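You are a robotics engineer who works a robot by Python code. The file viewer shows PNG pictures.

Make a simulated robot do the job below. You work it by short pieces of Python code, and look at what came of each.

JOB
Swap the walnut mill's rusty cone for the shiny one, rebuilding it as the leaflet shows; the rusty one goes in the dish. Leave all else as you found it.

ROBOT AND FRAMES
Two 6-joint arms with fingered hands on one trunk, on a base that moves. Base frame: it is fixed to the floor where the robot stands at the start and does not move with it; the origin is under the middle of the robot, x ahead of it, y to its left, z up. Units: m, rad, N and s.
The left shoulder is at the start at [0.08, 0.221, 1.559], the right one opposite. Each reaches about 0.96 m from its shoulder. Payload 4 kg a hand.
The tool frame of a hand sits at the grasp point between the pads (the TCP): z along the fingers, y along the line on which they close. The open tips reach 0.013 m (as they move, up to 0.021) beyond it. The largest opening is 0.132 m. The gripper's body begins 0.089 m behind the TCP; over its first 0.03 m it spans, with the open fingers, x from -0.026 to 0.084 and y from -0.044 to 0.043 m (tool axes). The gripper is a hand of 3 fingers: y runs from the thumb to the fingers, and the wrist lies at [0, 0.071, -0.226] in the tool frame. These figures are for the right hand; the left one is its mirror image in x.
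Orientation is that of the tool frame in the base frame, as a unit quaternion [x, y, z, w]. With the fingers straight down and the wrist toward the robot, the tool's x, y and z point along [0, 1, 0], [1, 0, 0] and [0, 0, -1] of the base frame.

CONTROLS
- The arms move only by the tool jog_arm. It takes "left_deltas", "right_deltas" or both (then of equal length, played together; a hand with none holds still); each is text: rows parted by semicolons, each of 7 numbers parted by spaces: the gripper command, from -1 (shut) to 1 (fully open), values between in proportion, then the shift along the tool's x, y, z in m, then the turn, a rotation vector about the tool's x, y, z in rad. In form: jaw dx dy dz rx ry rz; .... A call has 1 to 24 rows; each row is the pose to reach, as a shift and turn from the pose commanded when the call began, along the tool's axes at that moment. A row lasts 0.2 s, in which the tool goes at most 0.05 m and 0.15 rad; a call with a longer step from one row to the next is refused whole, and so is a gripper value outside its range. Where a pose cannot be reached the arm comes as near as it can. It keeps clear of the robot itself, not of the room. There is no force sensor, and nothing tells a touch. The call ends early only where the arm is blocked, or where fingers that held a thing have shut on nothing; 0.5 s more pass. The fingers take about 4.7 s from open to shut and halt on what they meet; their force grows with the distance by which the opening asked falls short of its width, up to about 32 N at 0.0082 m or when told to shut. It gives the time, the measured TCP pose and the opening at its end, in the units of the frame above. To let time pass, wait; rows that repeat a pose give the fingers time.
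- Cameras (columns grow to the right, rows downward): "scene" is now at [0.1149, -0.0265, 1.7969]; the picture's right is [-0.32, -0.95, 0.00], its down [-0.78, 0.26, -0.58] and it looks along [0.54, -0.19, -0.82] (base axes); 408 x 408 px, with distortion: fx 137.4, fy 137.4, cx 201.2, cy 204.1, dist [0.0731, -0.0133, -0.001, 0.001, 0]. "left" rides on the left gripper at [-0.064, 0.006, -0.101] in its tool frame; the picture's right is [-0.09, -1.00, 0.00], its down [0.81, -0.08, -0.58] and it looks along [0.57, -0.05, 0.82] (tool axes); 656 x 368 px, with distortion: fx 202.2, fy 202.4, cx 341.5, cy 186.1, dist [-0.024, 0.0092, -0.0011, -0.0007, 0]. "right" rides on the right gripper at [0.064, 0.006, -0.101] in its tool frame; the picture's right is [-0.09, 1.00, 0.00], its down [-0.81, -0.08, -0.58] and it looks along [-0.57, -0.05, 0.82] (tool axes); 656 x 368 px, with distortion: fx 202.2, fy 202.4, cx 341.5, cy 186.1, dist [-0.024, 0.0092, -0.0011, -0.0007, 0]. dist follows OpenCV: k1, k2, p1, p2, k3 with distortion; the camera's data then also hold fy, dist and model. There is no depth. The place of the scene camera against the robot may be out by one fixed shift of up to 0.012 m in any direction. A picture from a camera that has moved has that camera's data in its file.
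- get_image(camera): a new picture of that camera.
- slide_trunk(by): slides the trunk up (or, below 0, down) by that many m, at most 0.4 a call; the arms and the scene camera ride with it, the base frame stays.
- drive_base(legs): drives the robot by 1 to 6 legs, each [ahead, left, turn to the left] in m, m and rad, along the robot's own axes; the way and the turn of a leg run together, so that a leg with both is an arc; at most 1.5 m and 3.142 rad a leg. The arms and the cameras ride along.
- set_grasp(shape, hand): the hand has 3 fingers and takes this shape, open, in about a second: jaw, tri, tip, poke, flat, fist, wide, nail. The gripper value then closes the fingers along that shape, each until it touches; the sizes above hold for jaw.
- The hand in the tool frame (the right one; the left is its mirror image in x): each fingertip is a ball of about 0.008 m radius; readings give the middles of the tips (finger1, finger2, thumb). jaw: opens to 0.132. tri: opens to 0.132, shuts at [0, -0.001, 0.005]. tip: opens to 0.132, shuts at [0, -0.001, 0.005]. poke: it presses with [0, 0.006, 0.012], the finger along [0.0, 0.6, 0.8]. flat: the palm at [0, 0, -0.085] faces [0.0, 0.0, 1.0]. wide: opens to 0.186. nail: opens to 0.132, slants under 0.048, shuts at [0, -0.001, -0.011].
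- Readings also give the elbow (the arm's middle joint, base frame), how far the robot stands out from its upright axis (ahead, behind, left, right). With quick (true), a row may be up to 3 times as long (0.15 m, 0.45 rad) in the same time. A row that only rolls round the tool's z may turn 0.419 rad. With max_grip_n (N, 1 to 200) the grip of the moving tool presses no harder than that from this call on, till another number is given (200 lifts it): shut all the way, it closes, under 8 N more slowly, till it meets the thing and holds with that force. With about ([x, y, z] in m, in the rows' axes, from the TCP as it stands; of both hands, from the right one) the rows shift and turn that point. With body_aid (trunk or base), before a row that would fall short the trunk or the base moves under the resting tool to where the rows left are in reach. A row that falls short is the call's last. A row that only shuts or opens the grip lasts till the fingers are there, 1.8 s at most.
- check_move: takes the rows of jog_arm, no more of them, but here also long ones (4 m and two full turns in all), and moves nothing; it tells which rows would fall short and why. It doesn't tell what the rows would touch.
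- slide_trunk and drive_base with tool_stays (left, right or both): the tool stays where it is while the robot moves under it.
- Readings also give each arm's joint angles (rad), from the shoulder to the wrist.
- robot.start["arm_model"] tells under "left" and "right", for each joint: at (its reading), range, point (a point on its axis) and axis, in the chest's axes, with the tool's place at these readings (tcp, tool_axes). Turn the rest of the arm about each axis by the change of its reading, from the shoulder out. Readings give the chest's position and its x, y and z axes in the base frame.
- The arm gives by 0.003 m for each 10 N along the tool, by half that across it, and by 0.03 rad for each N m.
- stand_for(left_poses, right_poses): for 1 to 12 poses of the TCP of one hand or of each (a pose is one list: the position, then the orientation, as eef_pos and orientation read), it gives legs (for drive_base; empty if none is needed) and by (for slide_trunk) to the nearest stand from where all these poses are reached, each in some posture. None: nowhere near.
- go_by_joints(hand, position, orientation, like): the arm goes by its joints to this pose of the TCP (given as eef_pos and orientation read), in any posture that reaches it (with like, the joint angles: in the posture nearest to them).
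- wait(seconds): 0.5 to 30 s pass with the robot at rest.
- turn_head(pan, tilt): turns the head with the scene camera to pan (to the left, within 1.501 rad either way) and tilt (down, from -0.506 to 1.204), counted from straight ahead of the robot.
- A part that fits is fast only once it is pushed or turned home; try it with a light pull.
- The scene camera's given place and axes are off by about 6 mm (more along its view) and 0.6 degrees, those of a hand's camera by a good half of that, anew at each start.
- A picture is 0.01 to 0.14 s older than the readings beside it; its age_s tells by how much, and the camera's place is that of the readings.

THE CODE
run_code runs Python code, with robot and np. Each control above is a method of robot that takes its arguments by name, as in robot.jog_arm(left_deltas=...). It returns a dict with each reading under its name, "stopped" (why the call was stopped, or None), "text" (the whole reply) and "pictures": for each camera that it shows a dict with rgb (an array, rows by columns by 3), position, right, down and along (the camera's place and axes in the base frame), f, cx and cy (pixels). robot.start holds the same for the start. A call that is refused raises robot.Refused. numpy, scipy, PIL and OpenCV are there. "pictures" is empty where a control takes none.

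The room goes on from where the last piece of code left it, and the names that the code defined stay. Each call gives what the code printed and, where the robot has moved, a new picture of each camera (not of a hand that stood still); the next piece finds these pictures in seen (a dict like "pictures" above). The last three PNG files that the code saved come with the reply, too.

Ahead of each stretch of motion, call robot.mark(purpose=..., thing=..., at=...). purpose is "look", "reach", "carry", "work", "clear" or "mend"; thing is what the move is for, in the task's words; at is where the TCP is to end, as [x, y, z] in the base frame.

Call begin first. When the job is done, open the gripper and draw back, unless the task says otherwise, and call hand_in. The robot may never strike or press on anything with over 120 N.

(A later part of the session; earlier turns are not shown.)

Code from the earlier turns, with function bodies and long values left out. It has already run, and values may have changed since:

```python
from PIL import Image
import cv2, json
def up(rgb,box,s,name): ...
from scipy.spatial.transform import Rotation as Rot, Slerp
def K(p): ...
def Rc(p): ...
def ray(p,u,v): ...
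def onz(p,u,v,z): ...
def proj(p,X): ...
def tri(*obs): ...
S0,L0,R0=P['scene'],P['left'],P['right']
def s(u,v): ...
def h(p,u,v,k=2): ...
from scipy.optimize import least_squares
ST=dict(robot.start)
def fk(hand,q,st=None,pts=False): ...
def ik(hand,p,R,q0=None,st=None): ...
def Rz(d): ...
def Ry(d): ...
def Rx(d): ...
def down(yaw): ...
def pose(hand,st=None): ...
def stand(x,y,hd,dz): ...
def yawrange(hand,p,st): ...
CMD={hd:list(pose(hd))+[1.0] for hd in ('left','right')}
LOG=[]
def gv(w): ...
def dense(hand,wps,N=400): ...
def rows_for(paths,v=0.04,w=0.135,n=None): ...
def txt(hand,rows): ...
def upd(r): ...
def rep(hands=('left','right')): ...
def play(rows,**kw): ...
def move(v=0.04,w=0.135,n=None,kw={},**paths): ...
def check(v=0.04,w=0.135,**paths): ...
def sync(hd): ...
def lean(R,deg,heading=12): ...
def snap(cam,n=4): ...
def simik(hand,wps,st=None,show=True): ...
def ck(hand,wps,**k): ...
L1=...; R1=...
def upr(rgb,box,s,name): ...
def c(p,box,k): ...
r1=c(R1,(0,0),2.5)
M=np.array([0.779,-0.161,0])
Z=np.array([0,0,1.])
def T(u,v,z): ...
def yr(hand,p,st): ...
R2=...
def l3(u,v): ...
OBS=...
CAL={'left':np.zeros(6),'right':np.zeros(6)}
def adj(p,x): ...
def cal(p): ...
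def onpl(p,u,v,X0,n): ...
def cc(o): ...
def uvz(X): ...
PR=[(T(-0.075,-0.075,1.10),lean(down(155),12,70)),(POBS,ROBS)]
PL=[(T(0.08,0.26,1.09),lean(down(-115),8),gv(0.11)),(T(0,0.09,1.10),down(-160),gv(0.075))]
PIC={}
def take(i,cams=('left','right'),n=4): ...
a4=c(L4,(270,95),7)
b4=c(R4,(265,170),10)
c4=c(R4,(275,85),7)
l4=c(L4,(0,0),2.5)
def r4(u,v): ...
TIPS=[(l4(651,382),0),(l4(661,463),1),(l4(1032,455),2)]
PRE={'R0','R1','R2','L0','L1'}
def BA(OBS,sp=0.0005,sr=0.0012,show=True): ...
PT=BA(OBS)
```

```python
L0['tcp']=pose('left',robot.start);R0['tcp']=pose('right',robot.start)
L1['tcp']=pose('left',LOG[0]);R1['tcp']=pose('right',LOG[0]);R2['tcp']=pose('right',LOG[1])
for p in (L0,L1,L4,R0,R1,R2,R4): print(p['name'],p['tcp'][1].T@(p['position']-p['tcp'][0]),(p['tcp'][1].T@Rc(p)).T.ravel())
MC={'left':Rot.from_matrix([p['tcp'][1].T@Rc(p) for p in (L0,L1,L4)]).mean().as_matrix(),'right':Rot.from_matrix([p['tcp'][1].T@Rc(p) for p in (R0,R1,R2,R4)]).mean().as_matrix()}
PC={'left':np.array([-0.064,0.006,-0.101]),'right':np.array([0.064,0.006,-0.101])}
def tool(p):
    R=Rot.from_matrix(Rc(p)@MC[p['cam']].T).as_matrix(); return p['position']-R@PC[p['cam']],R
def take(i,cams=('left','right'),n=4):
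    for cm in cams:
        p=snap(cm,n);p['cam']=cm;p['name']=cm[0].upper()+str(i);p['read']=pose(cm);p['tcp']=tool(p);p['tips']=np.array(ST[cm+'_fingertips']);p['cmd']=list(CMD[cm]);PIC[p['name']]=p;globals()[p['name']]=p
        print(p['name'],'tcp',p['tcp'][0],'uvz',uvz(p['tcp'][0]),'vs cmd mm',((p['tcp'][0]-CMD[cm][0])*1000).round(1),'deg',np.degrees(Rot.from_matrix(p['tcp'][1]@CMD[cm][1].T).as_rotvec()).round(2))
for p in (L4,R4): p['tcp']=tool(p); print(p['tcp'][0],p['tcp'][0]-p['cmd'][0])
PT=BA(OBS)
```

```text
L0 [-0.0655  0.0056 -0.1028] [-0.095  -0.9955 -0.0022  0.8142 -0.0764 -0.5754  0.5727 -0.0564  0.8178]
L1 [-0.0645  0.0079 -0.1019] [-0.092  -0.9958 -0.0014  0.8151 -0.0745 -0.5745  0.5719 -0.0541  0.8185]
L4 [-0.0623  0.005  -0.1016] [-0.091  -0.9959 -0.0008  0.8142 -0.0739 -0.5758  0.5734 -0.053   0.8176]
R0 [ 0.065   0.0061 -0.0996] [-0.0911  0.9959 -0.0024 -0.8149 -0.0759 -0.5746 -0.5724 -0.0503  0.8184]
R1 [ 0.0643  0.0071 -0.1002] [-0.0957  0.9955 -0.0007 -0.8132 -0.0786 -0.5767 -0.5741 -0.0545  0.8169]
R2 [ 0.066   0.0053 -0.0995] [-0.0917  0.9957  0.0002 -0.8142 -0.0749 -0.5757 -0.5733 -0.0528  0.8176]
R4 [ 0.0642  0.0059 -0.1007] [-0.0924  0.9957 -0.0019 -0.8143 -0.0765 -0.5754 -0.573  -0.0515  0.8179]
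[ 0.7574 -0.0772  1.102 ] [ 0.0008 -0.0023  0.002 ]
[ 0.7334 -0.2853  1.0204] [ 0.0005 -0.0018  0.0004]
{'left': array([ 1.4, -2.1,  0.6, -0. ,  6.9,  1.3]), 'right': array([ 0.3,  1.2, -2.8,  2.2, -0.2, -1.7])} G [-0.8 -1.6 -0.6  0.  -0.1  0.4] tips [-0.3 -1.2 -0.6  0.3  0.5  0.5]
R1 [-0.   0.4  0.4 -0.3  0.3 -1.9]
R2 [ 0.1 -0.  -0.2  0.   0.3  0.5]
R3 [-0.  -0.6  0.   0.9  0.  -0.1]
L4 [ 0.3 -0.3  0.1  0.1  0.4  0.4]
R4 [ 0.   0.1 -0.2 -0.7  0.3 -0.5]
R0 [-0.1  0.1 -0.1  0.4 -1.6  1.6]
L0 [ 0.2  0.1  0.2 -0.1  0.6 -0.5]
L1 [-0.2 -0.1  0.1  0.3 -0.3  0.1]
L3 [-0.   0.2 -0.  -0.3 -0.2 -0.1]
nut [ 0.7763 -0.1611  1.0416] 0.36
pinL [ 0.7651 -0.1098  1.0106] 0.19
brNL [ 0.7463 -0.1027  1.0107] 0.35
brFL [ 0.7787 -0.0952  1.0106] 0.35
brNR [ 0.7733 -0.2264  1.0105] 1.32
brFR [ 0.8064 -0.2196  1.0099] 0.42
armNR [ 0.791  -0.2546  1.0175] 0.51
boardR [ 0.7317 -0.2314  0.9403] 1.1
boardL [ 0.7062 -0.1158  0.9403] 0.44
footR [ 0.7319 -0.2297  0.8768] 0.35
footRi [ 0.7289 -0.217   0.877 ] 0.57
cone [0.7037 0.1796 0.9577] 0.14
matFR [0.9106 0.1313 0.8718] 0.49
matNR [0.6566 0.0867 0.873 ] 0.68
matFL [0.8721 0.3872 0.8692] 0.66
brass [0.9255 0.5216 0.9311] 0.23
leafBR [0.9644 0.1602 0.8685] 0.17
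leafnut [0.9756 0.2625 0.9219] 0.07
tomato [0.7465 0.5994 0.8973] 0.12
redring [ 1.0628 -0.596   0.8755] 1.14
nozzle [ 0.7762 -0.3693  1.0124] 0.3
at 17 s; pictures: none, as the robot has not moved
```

```python
M[:2]=[0.7763,-0.1611];HD=12.4;U=Rz(HD)[:,0];V=Rz(HD)[:,1]
RL=down(HD-180);RR=down(HD+180)
def bias(p): return p['tcp'][0]-p['cmd'][0]
G_NUT=T(0.001,0,1.041)
b=bias(L4)
PL=[(G_NUT-b+[0,0,0.035]+0.01*V,RL,gv(0.052)),(G_NUT-b,RL,gv(0.05))]
print(ck('left',PL))
robot.mark(purpose='reach',thing='brass nut of the walnut mill',at=G_NUT.tolist())
move(left=PL,v=0.025)
take(5)
def draw(p,box,k,name,lines=(),pts=(),raw=False):
    from PIL import ImageDraw
    im=Image.fromarray(p['rgb']).crop(box); im=im.resize((int(im.width*k),int(im.height*k)),Image.LANCZOS); d=ImageDraw.Draw(im); q=p if raw else cal(p)
    f=lambda X:[tuple((uv+.5-box[:2])*k-.5) for uv in proj(q,X)]
    for L in lines: d.line(f(L),fill=(255,0,255),width=1)
    for X in pts:
        (u,v),=f(X); d.line([(u-6,v),(u+6,v)],fill=(255,0,0));d.line([(u,v-6),(u,v+6)],fill=(255,0,0))
    im.save(name)
def circ(C,r,n=Z):
    n=np.array(n,float)/np.linalg.norm(n);a=np.cross(n,[1,0.1,0]);a/=np.linalg.norm(a);b=np.cross(n,a);t=np.linspace(0,2*np.pi,49)
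    return np.array(C)+r*(np.outer(np.cos(t),a)+np.outer(np.sin(t),b))
def tipsw(p): return p['tcp'][0]+p['tips']@p['tcp'][1].T
def balls(p,cam): return [circ(X,0.008,X-cam['position']) for X in tipsw(p)]
draw(L5,(240,110,440,260),6,'a.png',balls(L5,L5)+[circ(T(0,0,1.0416),0.015)],[T(0,0,1.0416)])
draw(R5,(280,200,430,320),8,'b.png',balls(L5,R5)+[circ(T(0,0,1.0416),0.015)],[T(0,0,1.0416)])
print([uvz(x) for x in tipsw(L5)])
```

```text
(3, 'every row is in reach')
left pos [ 0.7759 -0.1613  1.0404] err mm [-0.5 -2.7  1.4] rot err deg [ 0.2 -0.3  0.1] w 0.0487 q [-0.578, 0.176, 0.0, 1.712, -0.374, -1.286, -2.58]
t 19.8 chest [0.2661, -0.2599, 1.558]
L5 tcp [ 0.7772 -0.1604  1.0412] uvz [0.001  0.0005 1.0412] vs cmd mm [ 0.7 -1.8  2.2] deg [ 0.16 -0.2   0.18]
R5 tcp [ 0.7335 -0.2856  1.0205] uvz [-0.0685 -0.1124  1.0205] vs cmd mm [ 0.6 -2.   0.5] deg [ 0.12  0.15 -0.05]
[array([-0.0317,  0.0124,  1.0357]), array([-0.0312, -0.0112,  1.0352]), array([0.0355, 0.0006, 1.0376])]
at 20 s; pictures: scene, left, a.png, b.png
```

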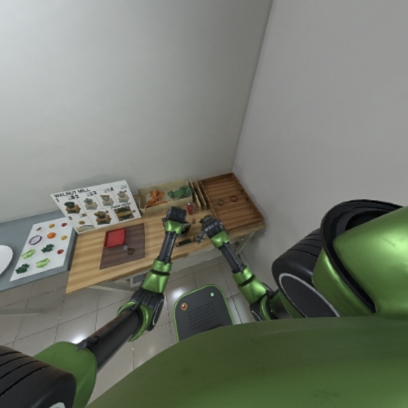

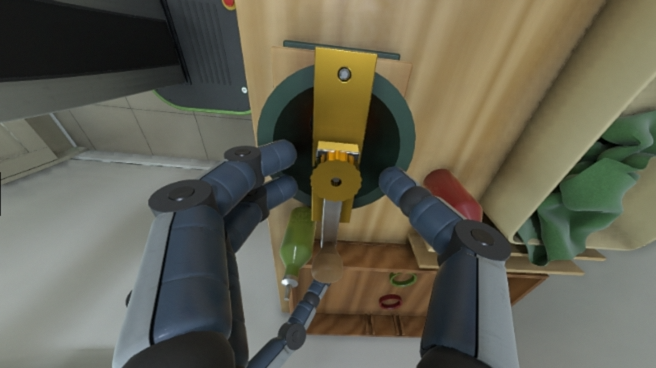

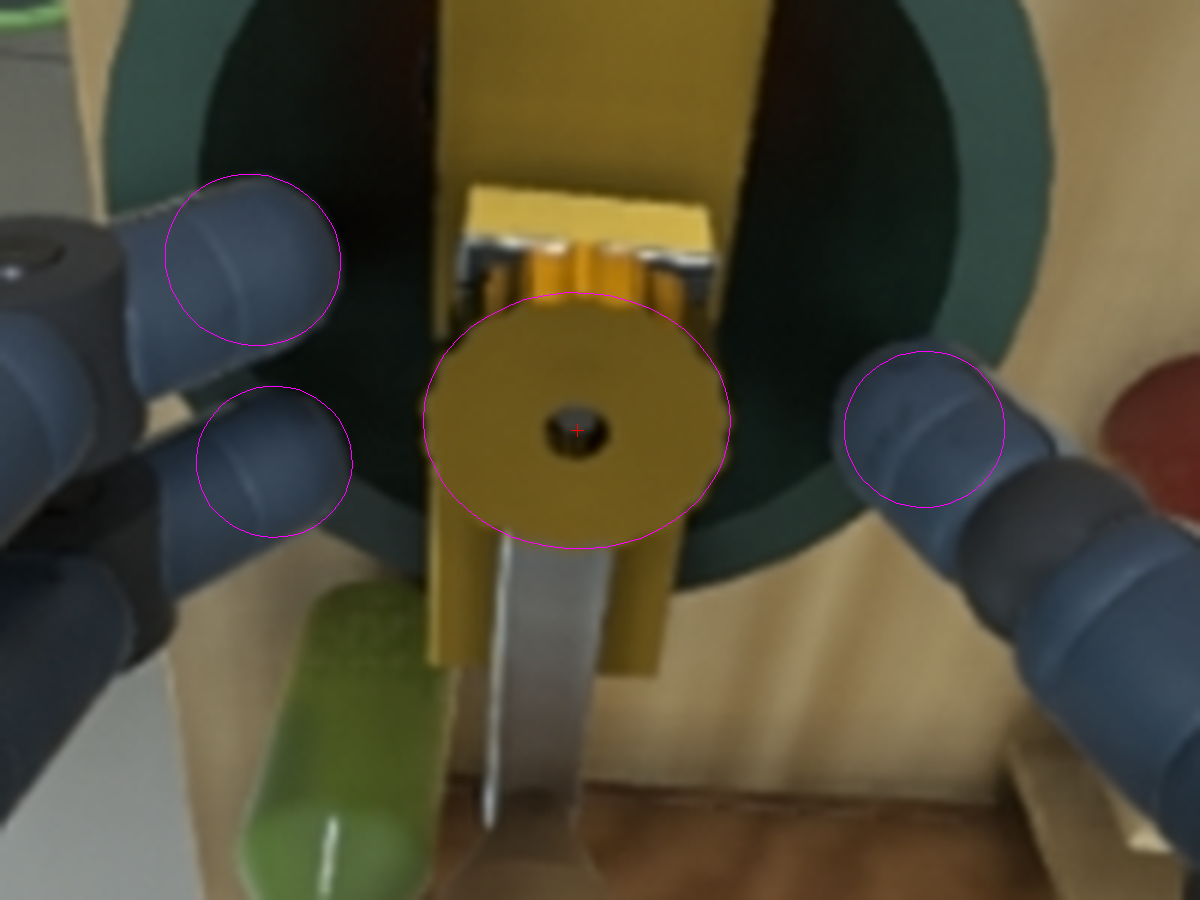

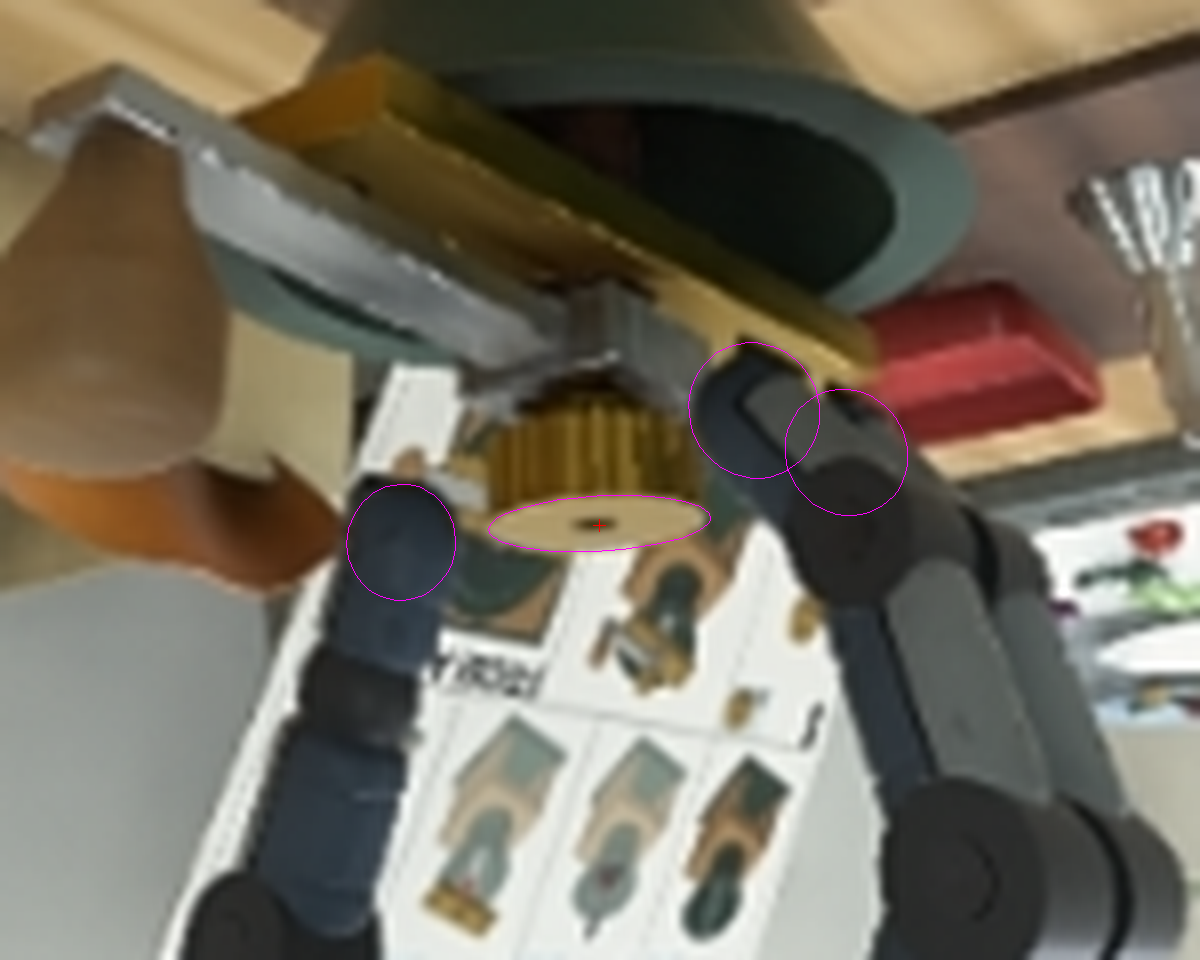

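```python
def grip(hand,g,n=1,**kw):
    p,R,_=CMD[hand]; r=play({hand:[(p,R,g)]*n},**kw); print('tips',ST[hand+'_fingertips']); return r
def shift(hand,d,v=0.02,R=None,g=None,**kw): return move(v=v,kw=kw,**{hand:[(CMD[hand][0]+np.array(d),R,g)]})
robot.mark(purpose='work',thing='brass nut of the walnut mill',at=(G_NUT+[0,0,0.005]).tolist())
grip('left',-1,max_grip_n=14)
take(6)
shift('left',[0,0,0.005],v=0.0025); print(ST['left_fingertips'])
take(7)
def pair(ps,box,k,name):
    ims=[Image.fromarray(p['rgb']).crop(box) for p in ps]; ims=[i.resize((int(i.width*k),int(i.height*k)),Image.LANCZOS) for i in ims]
    Image.fromarray(np.hstack([np.array(i) for i in ims])).save(name)
pair([L6,L7],(280,125,400,225),6,'a.png');pair([R6,R7],(305,215,405,305),8,'b.png')
```

```text
left pos [ 0.776  -0.1614  1.0402] err mm [-0.4 -2.8  1.2] rot err deg [ 0.11 -0.23  0.1 ] w 0.0204 q [-0.578, 0.176, 0.0, 1.712, -0.374, -1.286, -2.58]
t 21.7 chest [0.2663, -0.2599, 1.558]
tips [[-0.0122, 0.0168, 0.0045], [0.0124, 0.0185, 0.0059], [0.0001, -0.0188, 0.0036]]
L6 tcp [ 0.7773 -0.1605  1.0409] uvz [0.0011 0.0004 1.0409] vs cmd mm [ 0.8 -1.9  1.9] deg [ 0.15 -0.16  0.17]
R6 tcp [ 0.7337 -0.2856  1.0205] uvz [-0.0683 -0.1124  1.0205] vs cmd mm [ 0.8 -2.   0.5] deg [ 0.12  0.15 -0.05]
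left pos [ 0.7757 -0.1605  1.0415] err mm [-0.7 -1.9 -2.5] rot err deg [ 0.25 -0.05  0.19] w 0.0199 q [-0.576, 0.173, 0.0, 1.719, -0.372, -1.293, -2.581]
t 22.4 chest [0.267, -0.2611, 1.5594]
[[-0.0122, 0.0168, 0.0045], [0.0124, 0.0185, 0.0059], [0.0, -0.02, 0.0044]]
L7 tcp [ 0.7755 -0.1606  1.0419] uvz [-0.0007  0.0007  1.0419] vs cmd mm [-0.9 -2.  -2.1] deg [ 0.15 -0.11  0.19]
R7 tcp [ 0.7348 -0.2847  1.0209] uvz [-0.067  -0.1118  1.0209] vs cmd mm [ 2.  -1.2  0.9] deg [ 0.22  0.12 -0.18]
at 22 s; pictures: scene, left, a.png, b.png
```

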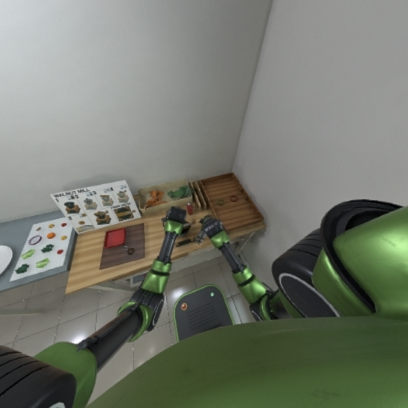

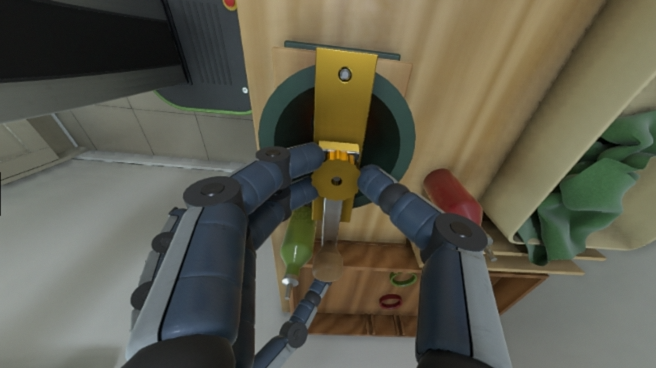

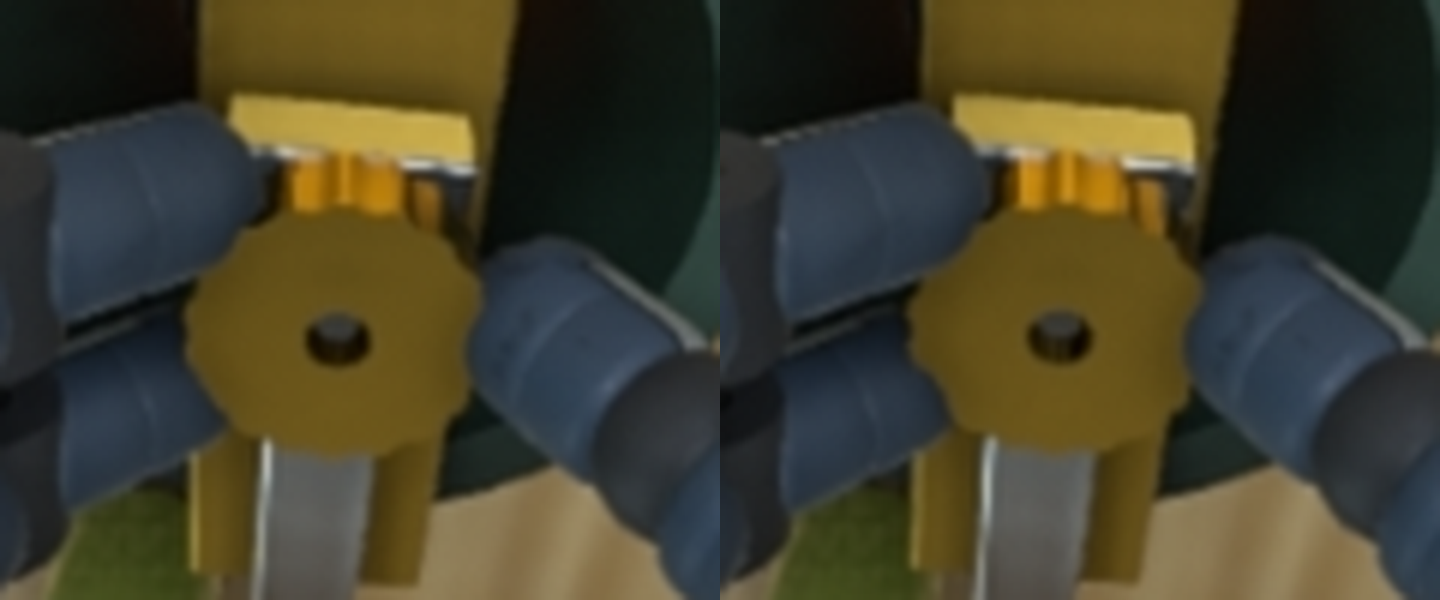

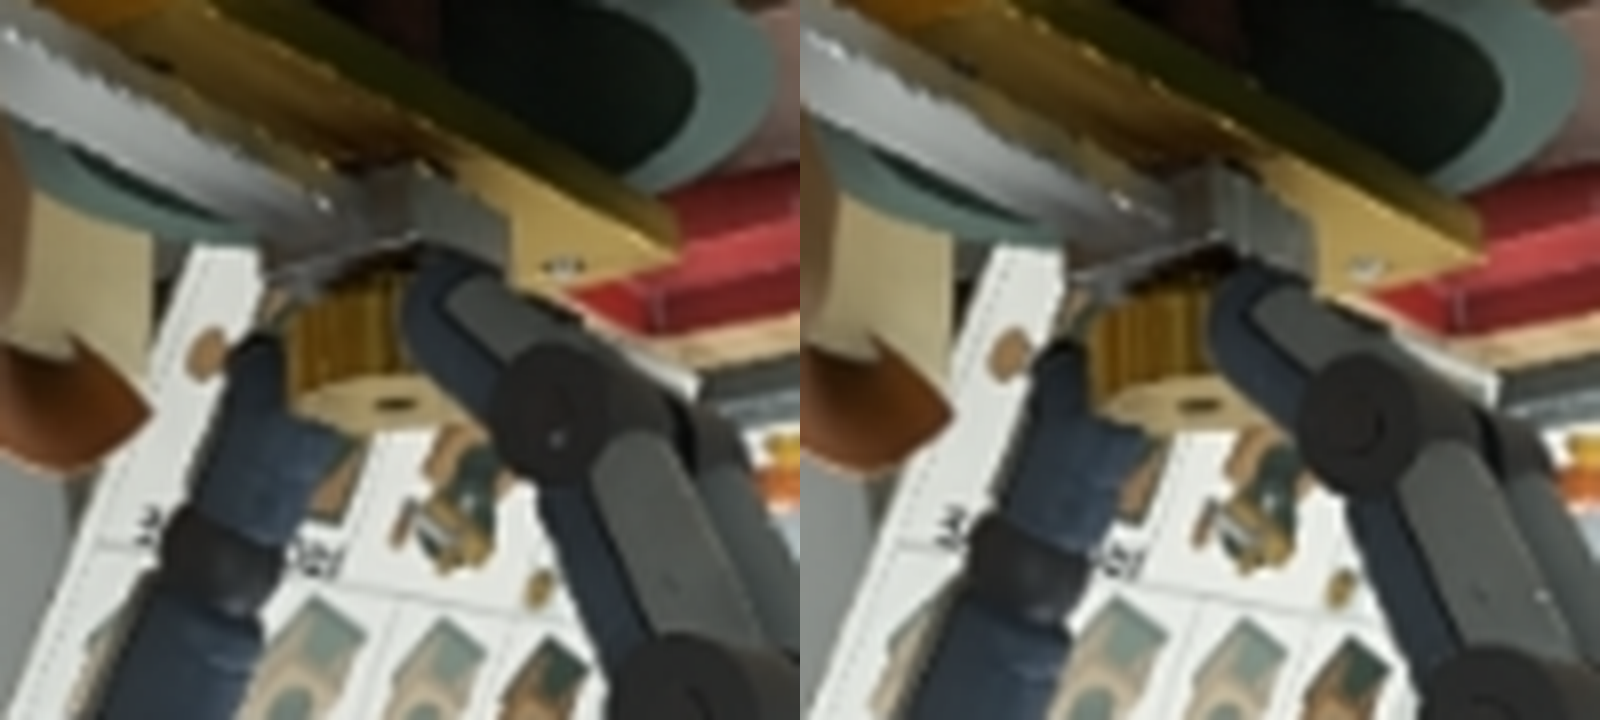

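```python
AX=CMD['left'][0]-0.001*U   # nut axis in commanded coordinates
def turn(hand,deg,dz=0,g=None,w=0.12,ax=None,**kw):
    ax=AX if ax is None else ax
    p,R,g0=CMD[hand]; n=int(np.ceil(abs(np.radians(deg))/w)); rows=[]
    for i in range(1,n+1):
        Q=Rz(deg*i/n); d=p-ax; rows.append((ax+Q@d+Z*dz*i/n,Q@R,g0 if g is None else g))
    return play({hand:rows},**kw)
robot.mark(purpose='work',thing='brass nut of the walnut mill',at=G_NUT.tolist())
turn('left',20,dz=-0.003,w=0.09); print(ST['left_fingertips'])
take(8)
pair([L7,L8],(250,30,430,290),4,'a.png');pair([R7,R8],(270,85,430,305),5,'b.png')
```

```text
left pos [ 0.7763 -0.1605  1.041 ] err mm [-0.  -2.3  0. ] rot err deg [ 0.01  0.26 -0.45] w 0.0203 q [-0.611, 0.222, 0.0, 1.656, -0.548, -1.442, -2.253]
t 23.7 chest [0.2661, -0.2596, 1.5585]
[[-0.0122, 0.0168, 0.0045], [0.0125, 0.0191, 0.0055], [0.0, -0.019, 0.0046]]
L8 tcp [ 0.7762 -0.1595  1.0417] uvz [0.0003 0.0016 1.0417] vs cmd mm [-0.1 -1.3  0.7] deg [-0.04  0.34 -0.46]
R8 tcp [ 0.7337 -0.284   1.0192] uvz [-0.0679 -0.1108  1.0192] vs cmd mm [ 0.9 -0.4 -0.8] deg [ 0.11  0.1  -0.17]
at 24 s; pictures: scene, left, a.png, b.png
```

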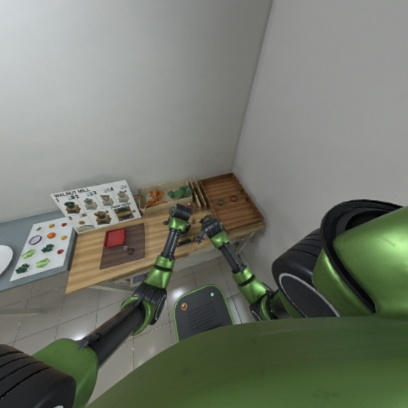

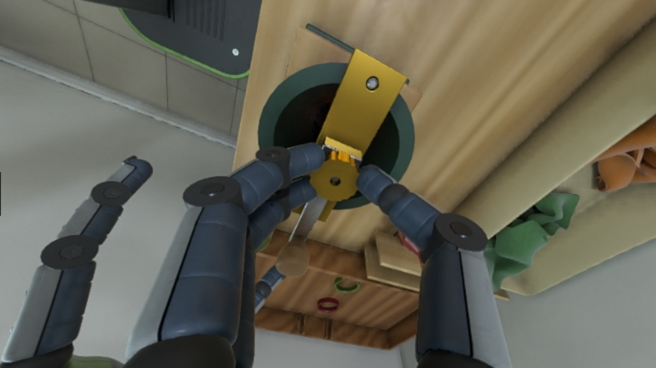

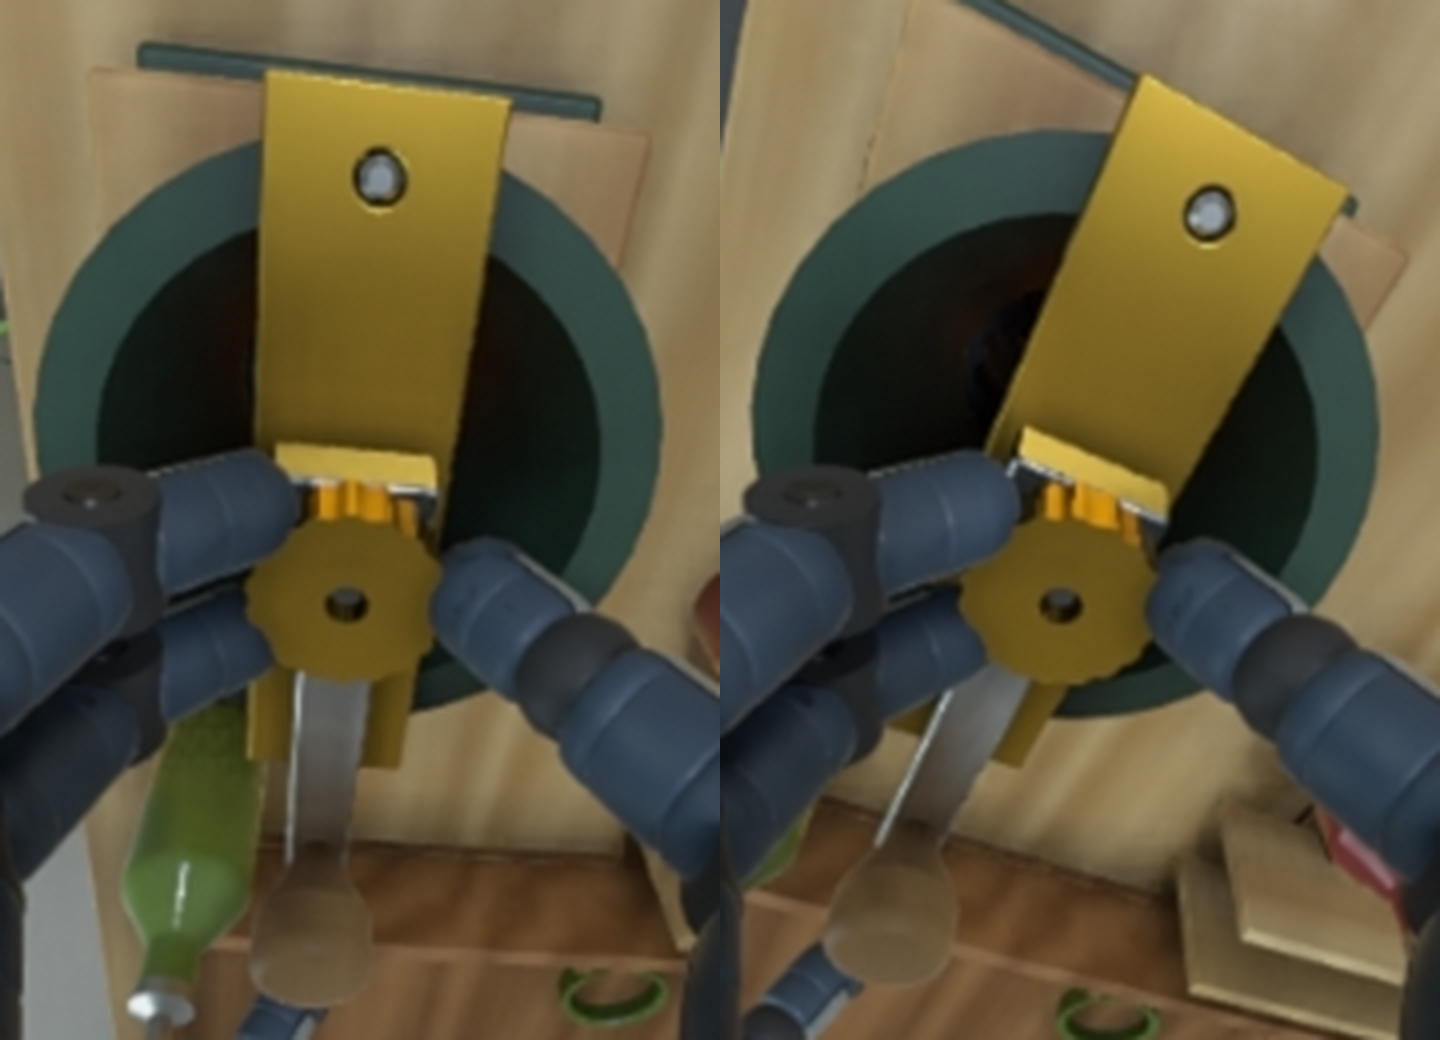

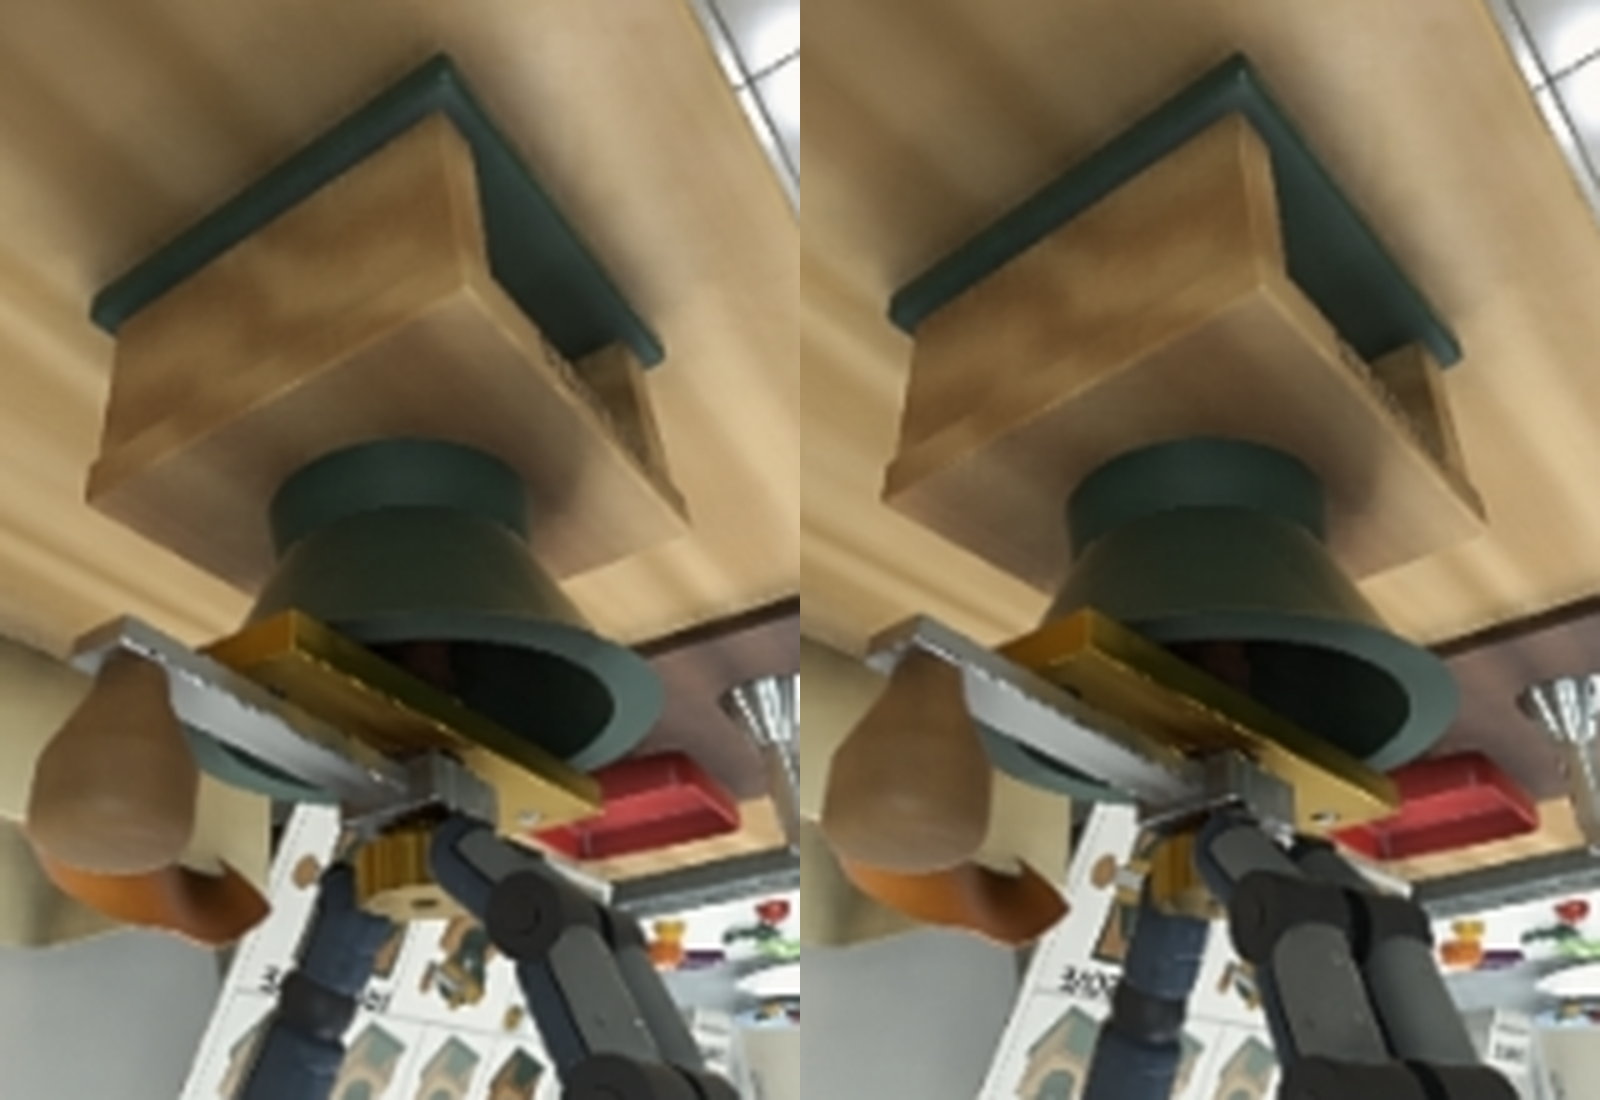

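```python
def ortho(p,C,size,res,R=None,raw=False):
    R=Rz(HD) if R is None else R
    n=int(size/res); g=(np.arange(n)-(n-1)/2)*res; vv,uu=np.meshgrid(-g,-g)
    X=np.array(C)+uu[...,None]*R[:,0]+vv[...,None]*R[:,1]
    uv=proj(p if raw else cal(p),X.reshape(-1,3)).reshape(n,n,2).astype(np.float32)
    return cv2.remap(p['rgb'],uv[...,0],uv[...,1],cv2.INTER_LANCZOS4)
o=[ortho(p,T(0,0,1.0416),0.044,0.00008) for p in (L5,L7,L8)]
o=np.hstack(o).astype(float); Image.fromarray(np.clip((o-30)*1.9,0,255).astype(np.uint8)).save('a.png')
pair([L7,L8],(300,140,370,210),11,'b.png');pair([R7,R8],(330,238,380,278),16,'c.png')
```

```text
at 24 s; pictures: a.png, b.png, c.png
```

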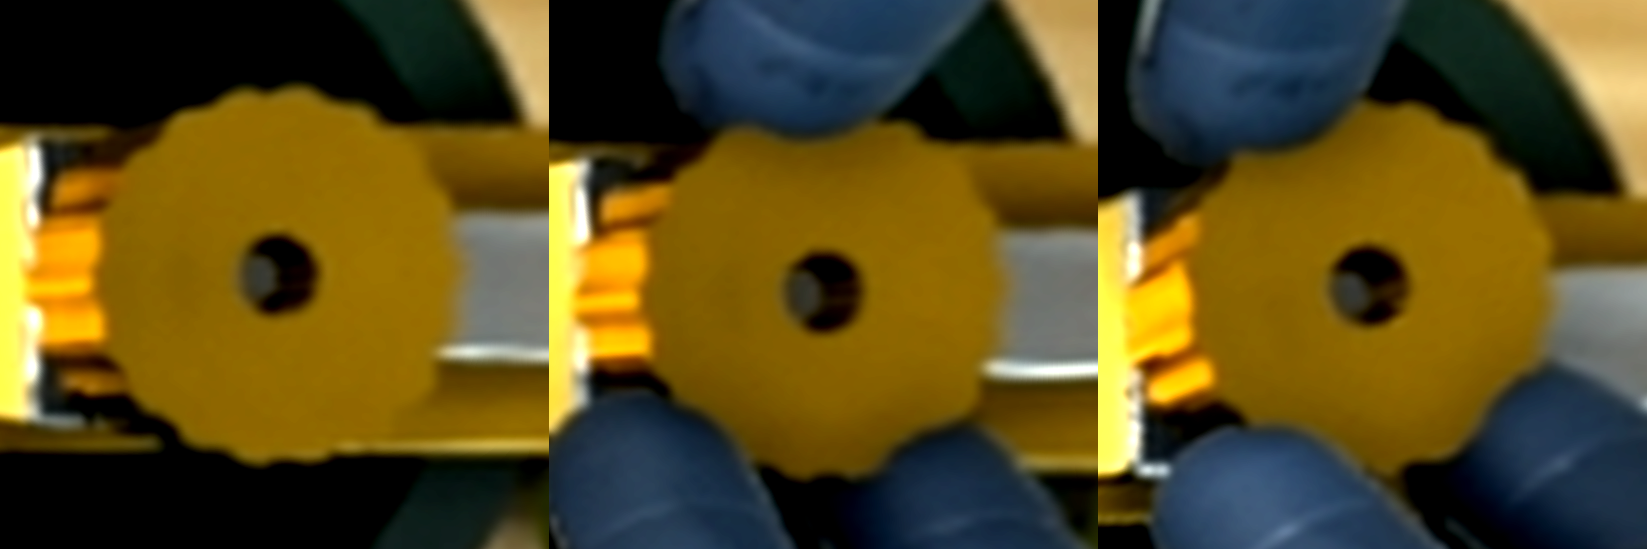

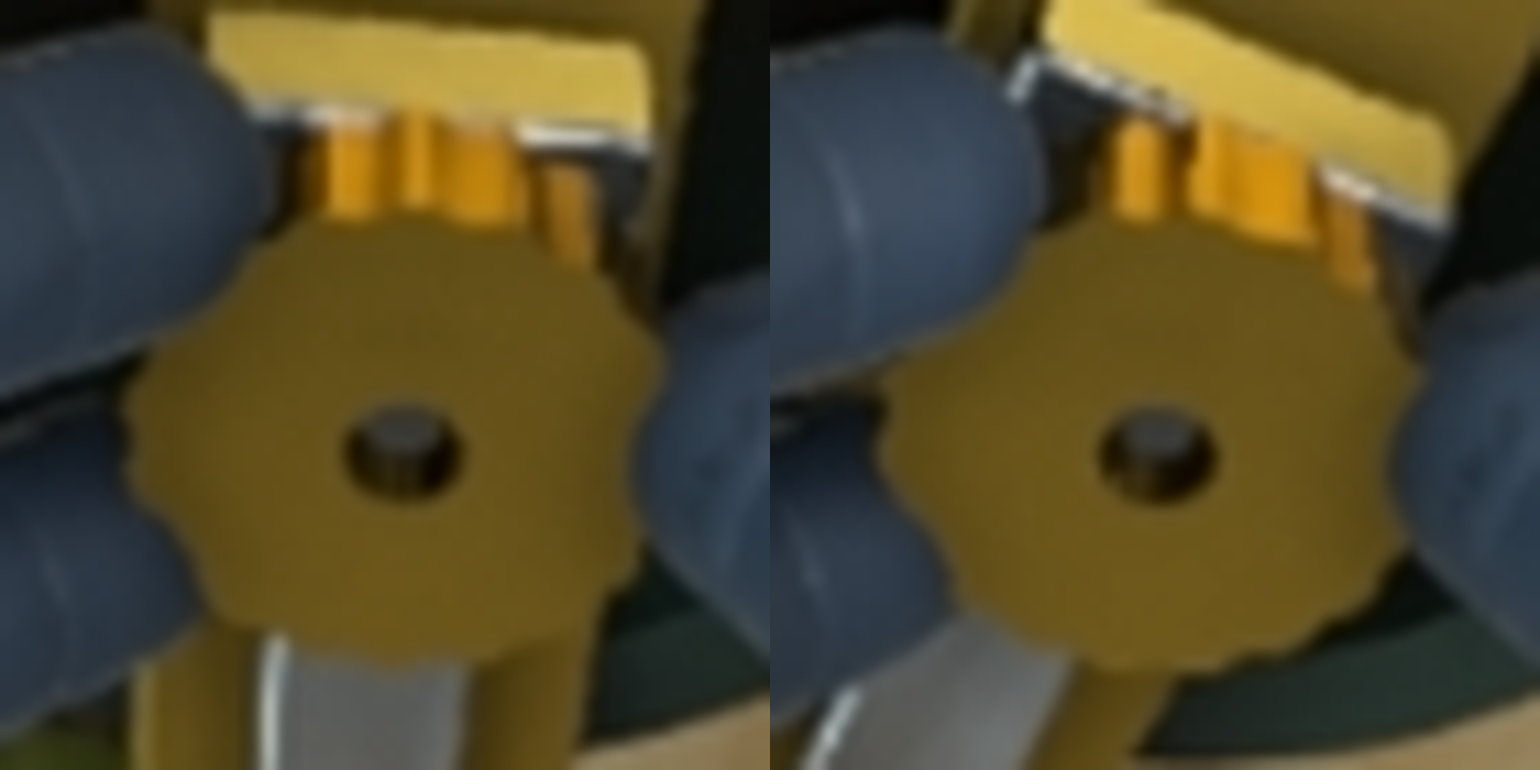

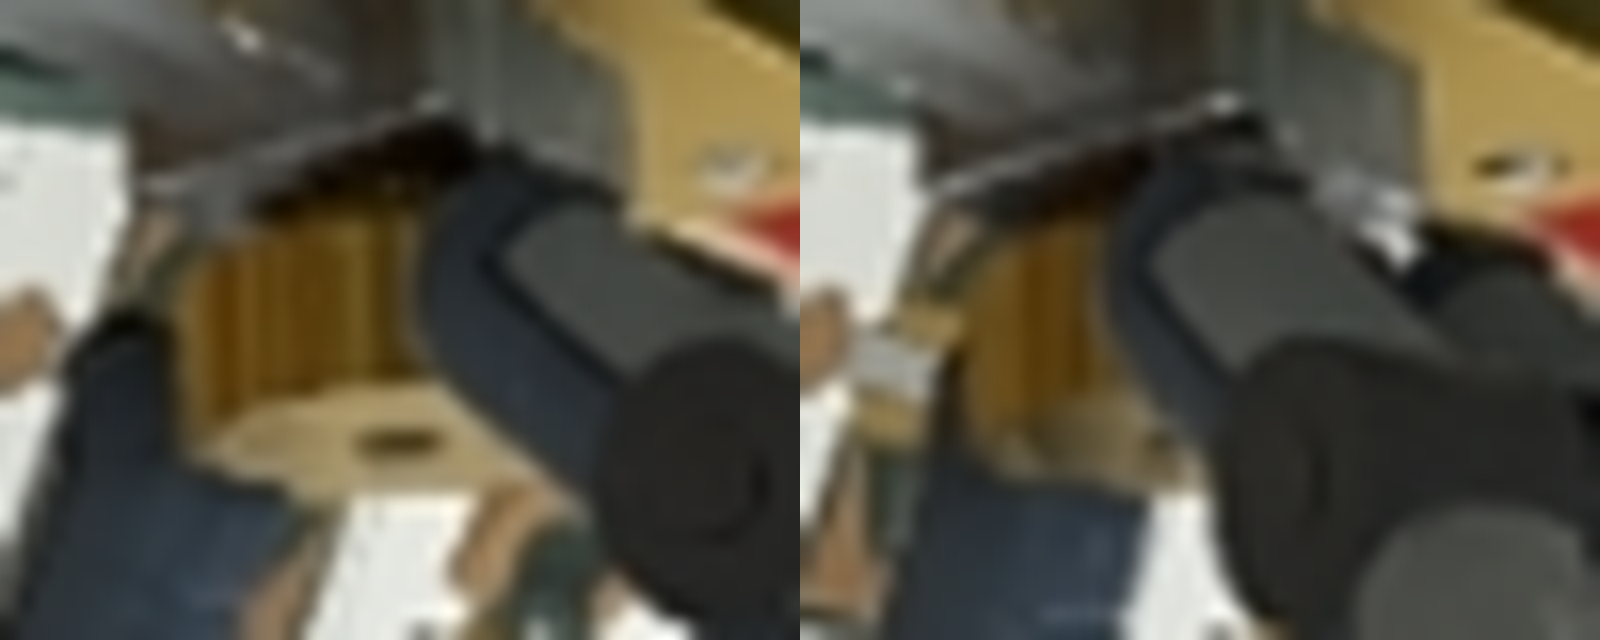

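```python
from scipy.ndimage import map_coordinates, gaussian_filter1d
def polar(p,z=1.0416):
    res=0.0001;o=ortho(p,T(0,0,z),0.044,res).astype(float);n=o.shape[0]
    yel=o[...,0]-o[...,2]; yy,xx=np.mgrid[:n,:n]
    m=(np.hypot(yy-n/2,xx-n/2)<70)&(yel<50); cy,cx=yy[m].mean(),xx[m].mean()
    th=np.radians(np.arange(-130,130,0.25)); rr=np.arange(0.012,0.018,0.00003)
    return np.dstack([map_coordinates(o[...,k],[cy-np.outer(rr,np.sin(th))/res,cx+np.outer(rr,np.cos(th))/res],order=1) for k in range(3)])
im=np.vstack([polar(p) for p in (L5,L6,L7,L8)]); im=np.clip((im-20)*1.9,0,255).astype(np.uint8); im[::6,520%72::72]=255
Image.fromarray(im).save('a.png')
```

```text
at 24 s; pictures: a.png
```

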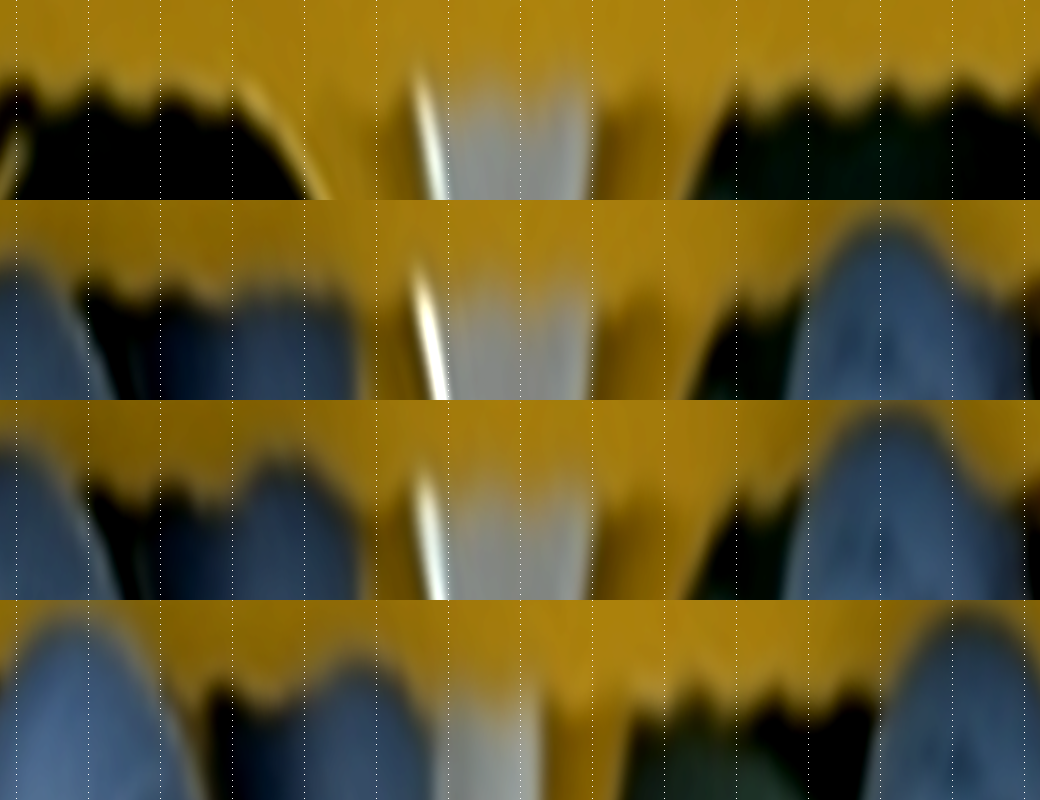

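```python
def yaw(hand): R=CMD[hand][1]; return np.degrees(np.arctan2(R[1,1],R[0,1]))
for y in (-100,-95,-90,-85,-80,-180,-185,-190,-195):
    mid=(yaw('left')+y)/2
    print(y,ck('left',[(None,down(mid)),(None,down(y))]),ik('left',CMD['left'][0],down(y))[0].round(2))
```

```text
-100 (7, 'every row is in reach') [-0.63  0.38  0.    1.42 -0.72 -1.89 -1.55]
-95 (7, 'every row is in reach') [-0.62  0.4   0.    1.4  -0.71 -1.94 -1.48]
-90 (8, 'every row is in reach') [-0.62  0.41  0.    1.37 -0.7  -1.99 -1.41]
-85 (9, 'left hand would fall short: row 9 (row 9: joint 5 at its end (1 is at the shoulder); short by 0.001 m and 0.052 rad; no clear posture reaches the last pose from here; it does with the base -0.071 m ahead and -0.071 to the left; it does with the tool turned by ') [-0.61  0.42  0.    1.35 -0.69 -2.01 -1.34]
-80 (9, 'left hand would fall short: row 9 (row 9: joint 5 at its end (1 is at the shoulder); short by 0.002 m and 0.14 rad; no clear posture reaches the last pose from here; it does with the base -0.071 m ahead and -0.071 to the left; it does with the tool turned by [') [-0.6   0.42  0.    1.34 -0.67 -2.01 -1.27]
-180 (5, 'every row is in reach') [-0.53  0.17  0.    1.72 -0.21 -1.22 -2.83]
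-185 (5, 'every row is in reach') [-0.52  0.16  0.    1.73 -0.14 -1.21 -2.93]
-190 (6, 'every row is in reach') [-0.52  0.16  0.    1.73 -0.1  -1.2  -3.  ]
-195 (7, 'left hand would fall short: row 7 (row 7: joint 6 at its end (1 is at the shoulder); short by 0.001 m and 0.105 rad; no clear posture reaches the last pose from here; it does with the base 0.1 m ahead and 0.0 to the left; it does with the tool turned by [-0.24') [-0.53  0.15  0.    1.73 -0.11 -1.19 -3.  ]
at 24 s; pictures: scene
```

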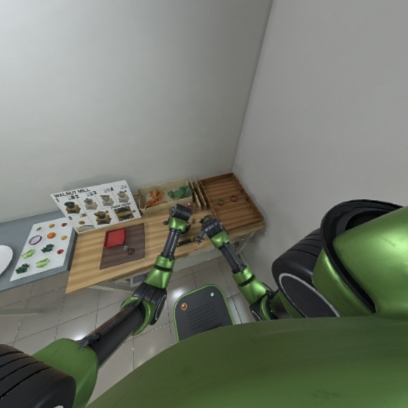

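```python
turn('left',-92-yaw('left'),dz=0.001,w=0.2,max_grip_n=16); print(ST['left_fingertips'])
take(9)
pair([L8,L9],(300,140,370,210),11,'a.png');pair([R8,R9],(305,215,405,305),8,'b.png')
```

```text
left pos [ 0.7741 -0.1587  1.0429] err mm [-1.4 -0.9  0.9] rot err deg [0.   0.   0.17] w 0.0195 q [-0.628, 0.391, 0.0, 1.414, -0.714, -1.983, -1.44]
t 25.1 chest [0.2658, -0.261, 1.559]
[[-0.0122, 0.0168, 0.0045], [0.0125, 0.0191, 0.0055], [0.0001, -0.0179, 0.0033]]
L9 tcp [ 0.7739 -0.1601  1.0429] uvz [-0.0021  0.0015  1.0429] vs cmd mm [-1.6 -2.4  0.9] deg [-0.05  0.08  0.08]
R9 tcp [ 0.7325 -0.2865  1.0205] uvz [-0.0697 -0.113   1.0205] vs cmd mm [-0.4 -2.9  0.5] deg [ 0.24  0.04 -0.12]
at 25 s; pictures: scene, left, a.png, b.png
```

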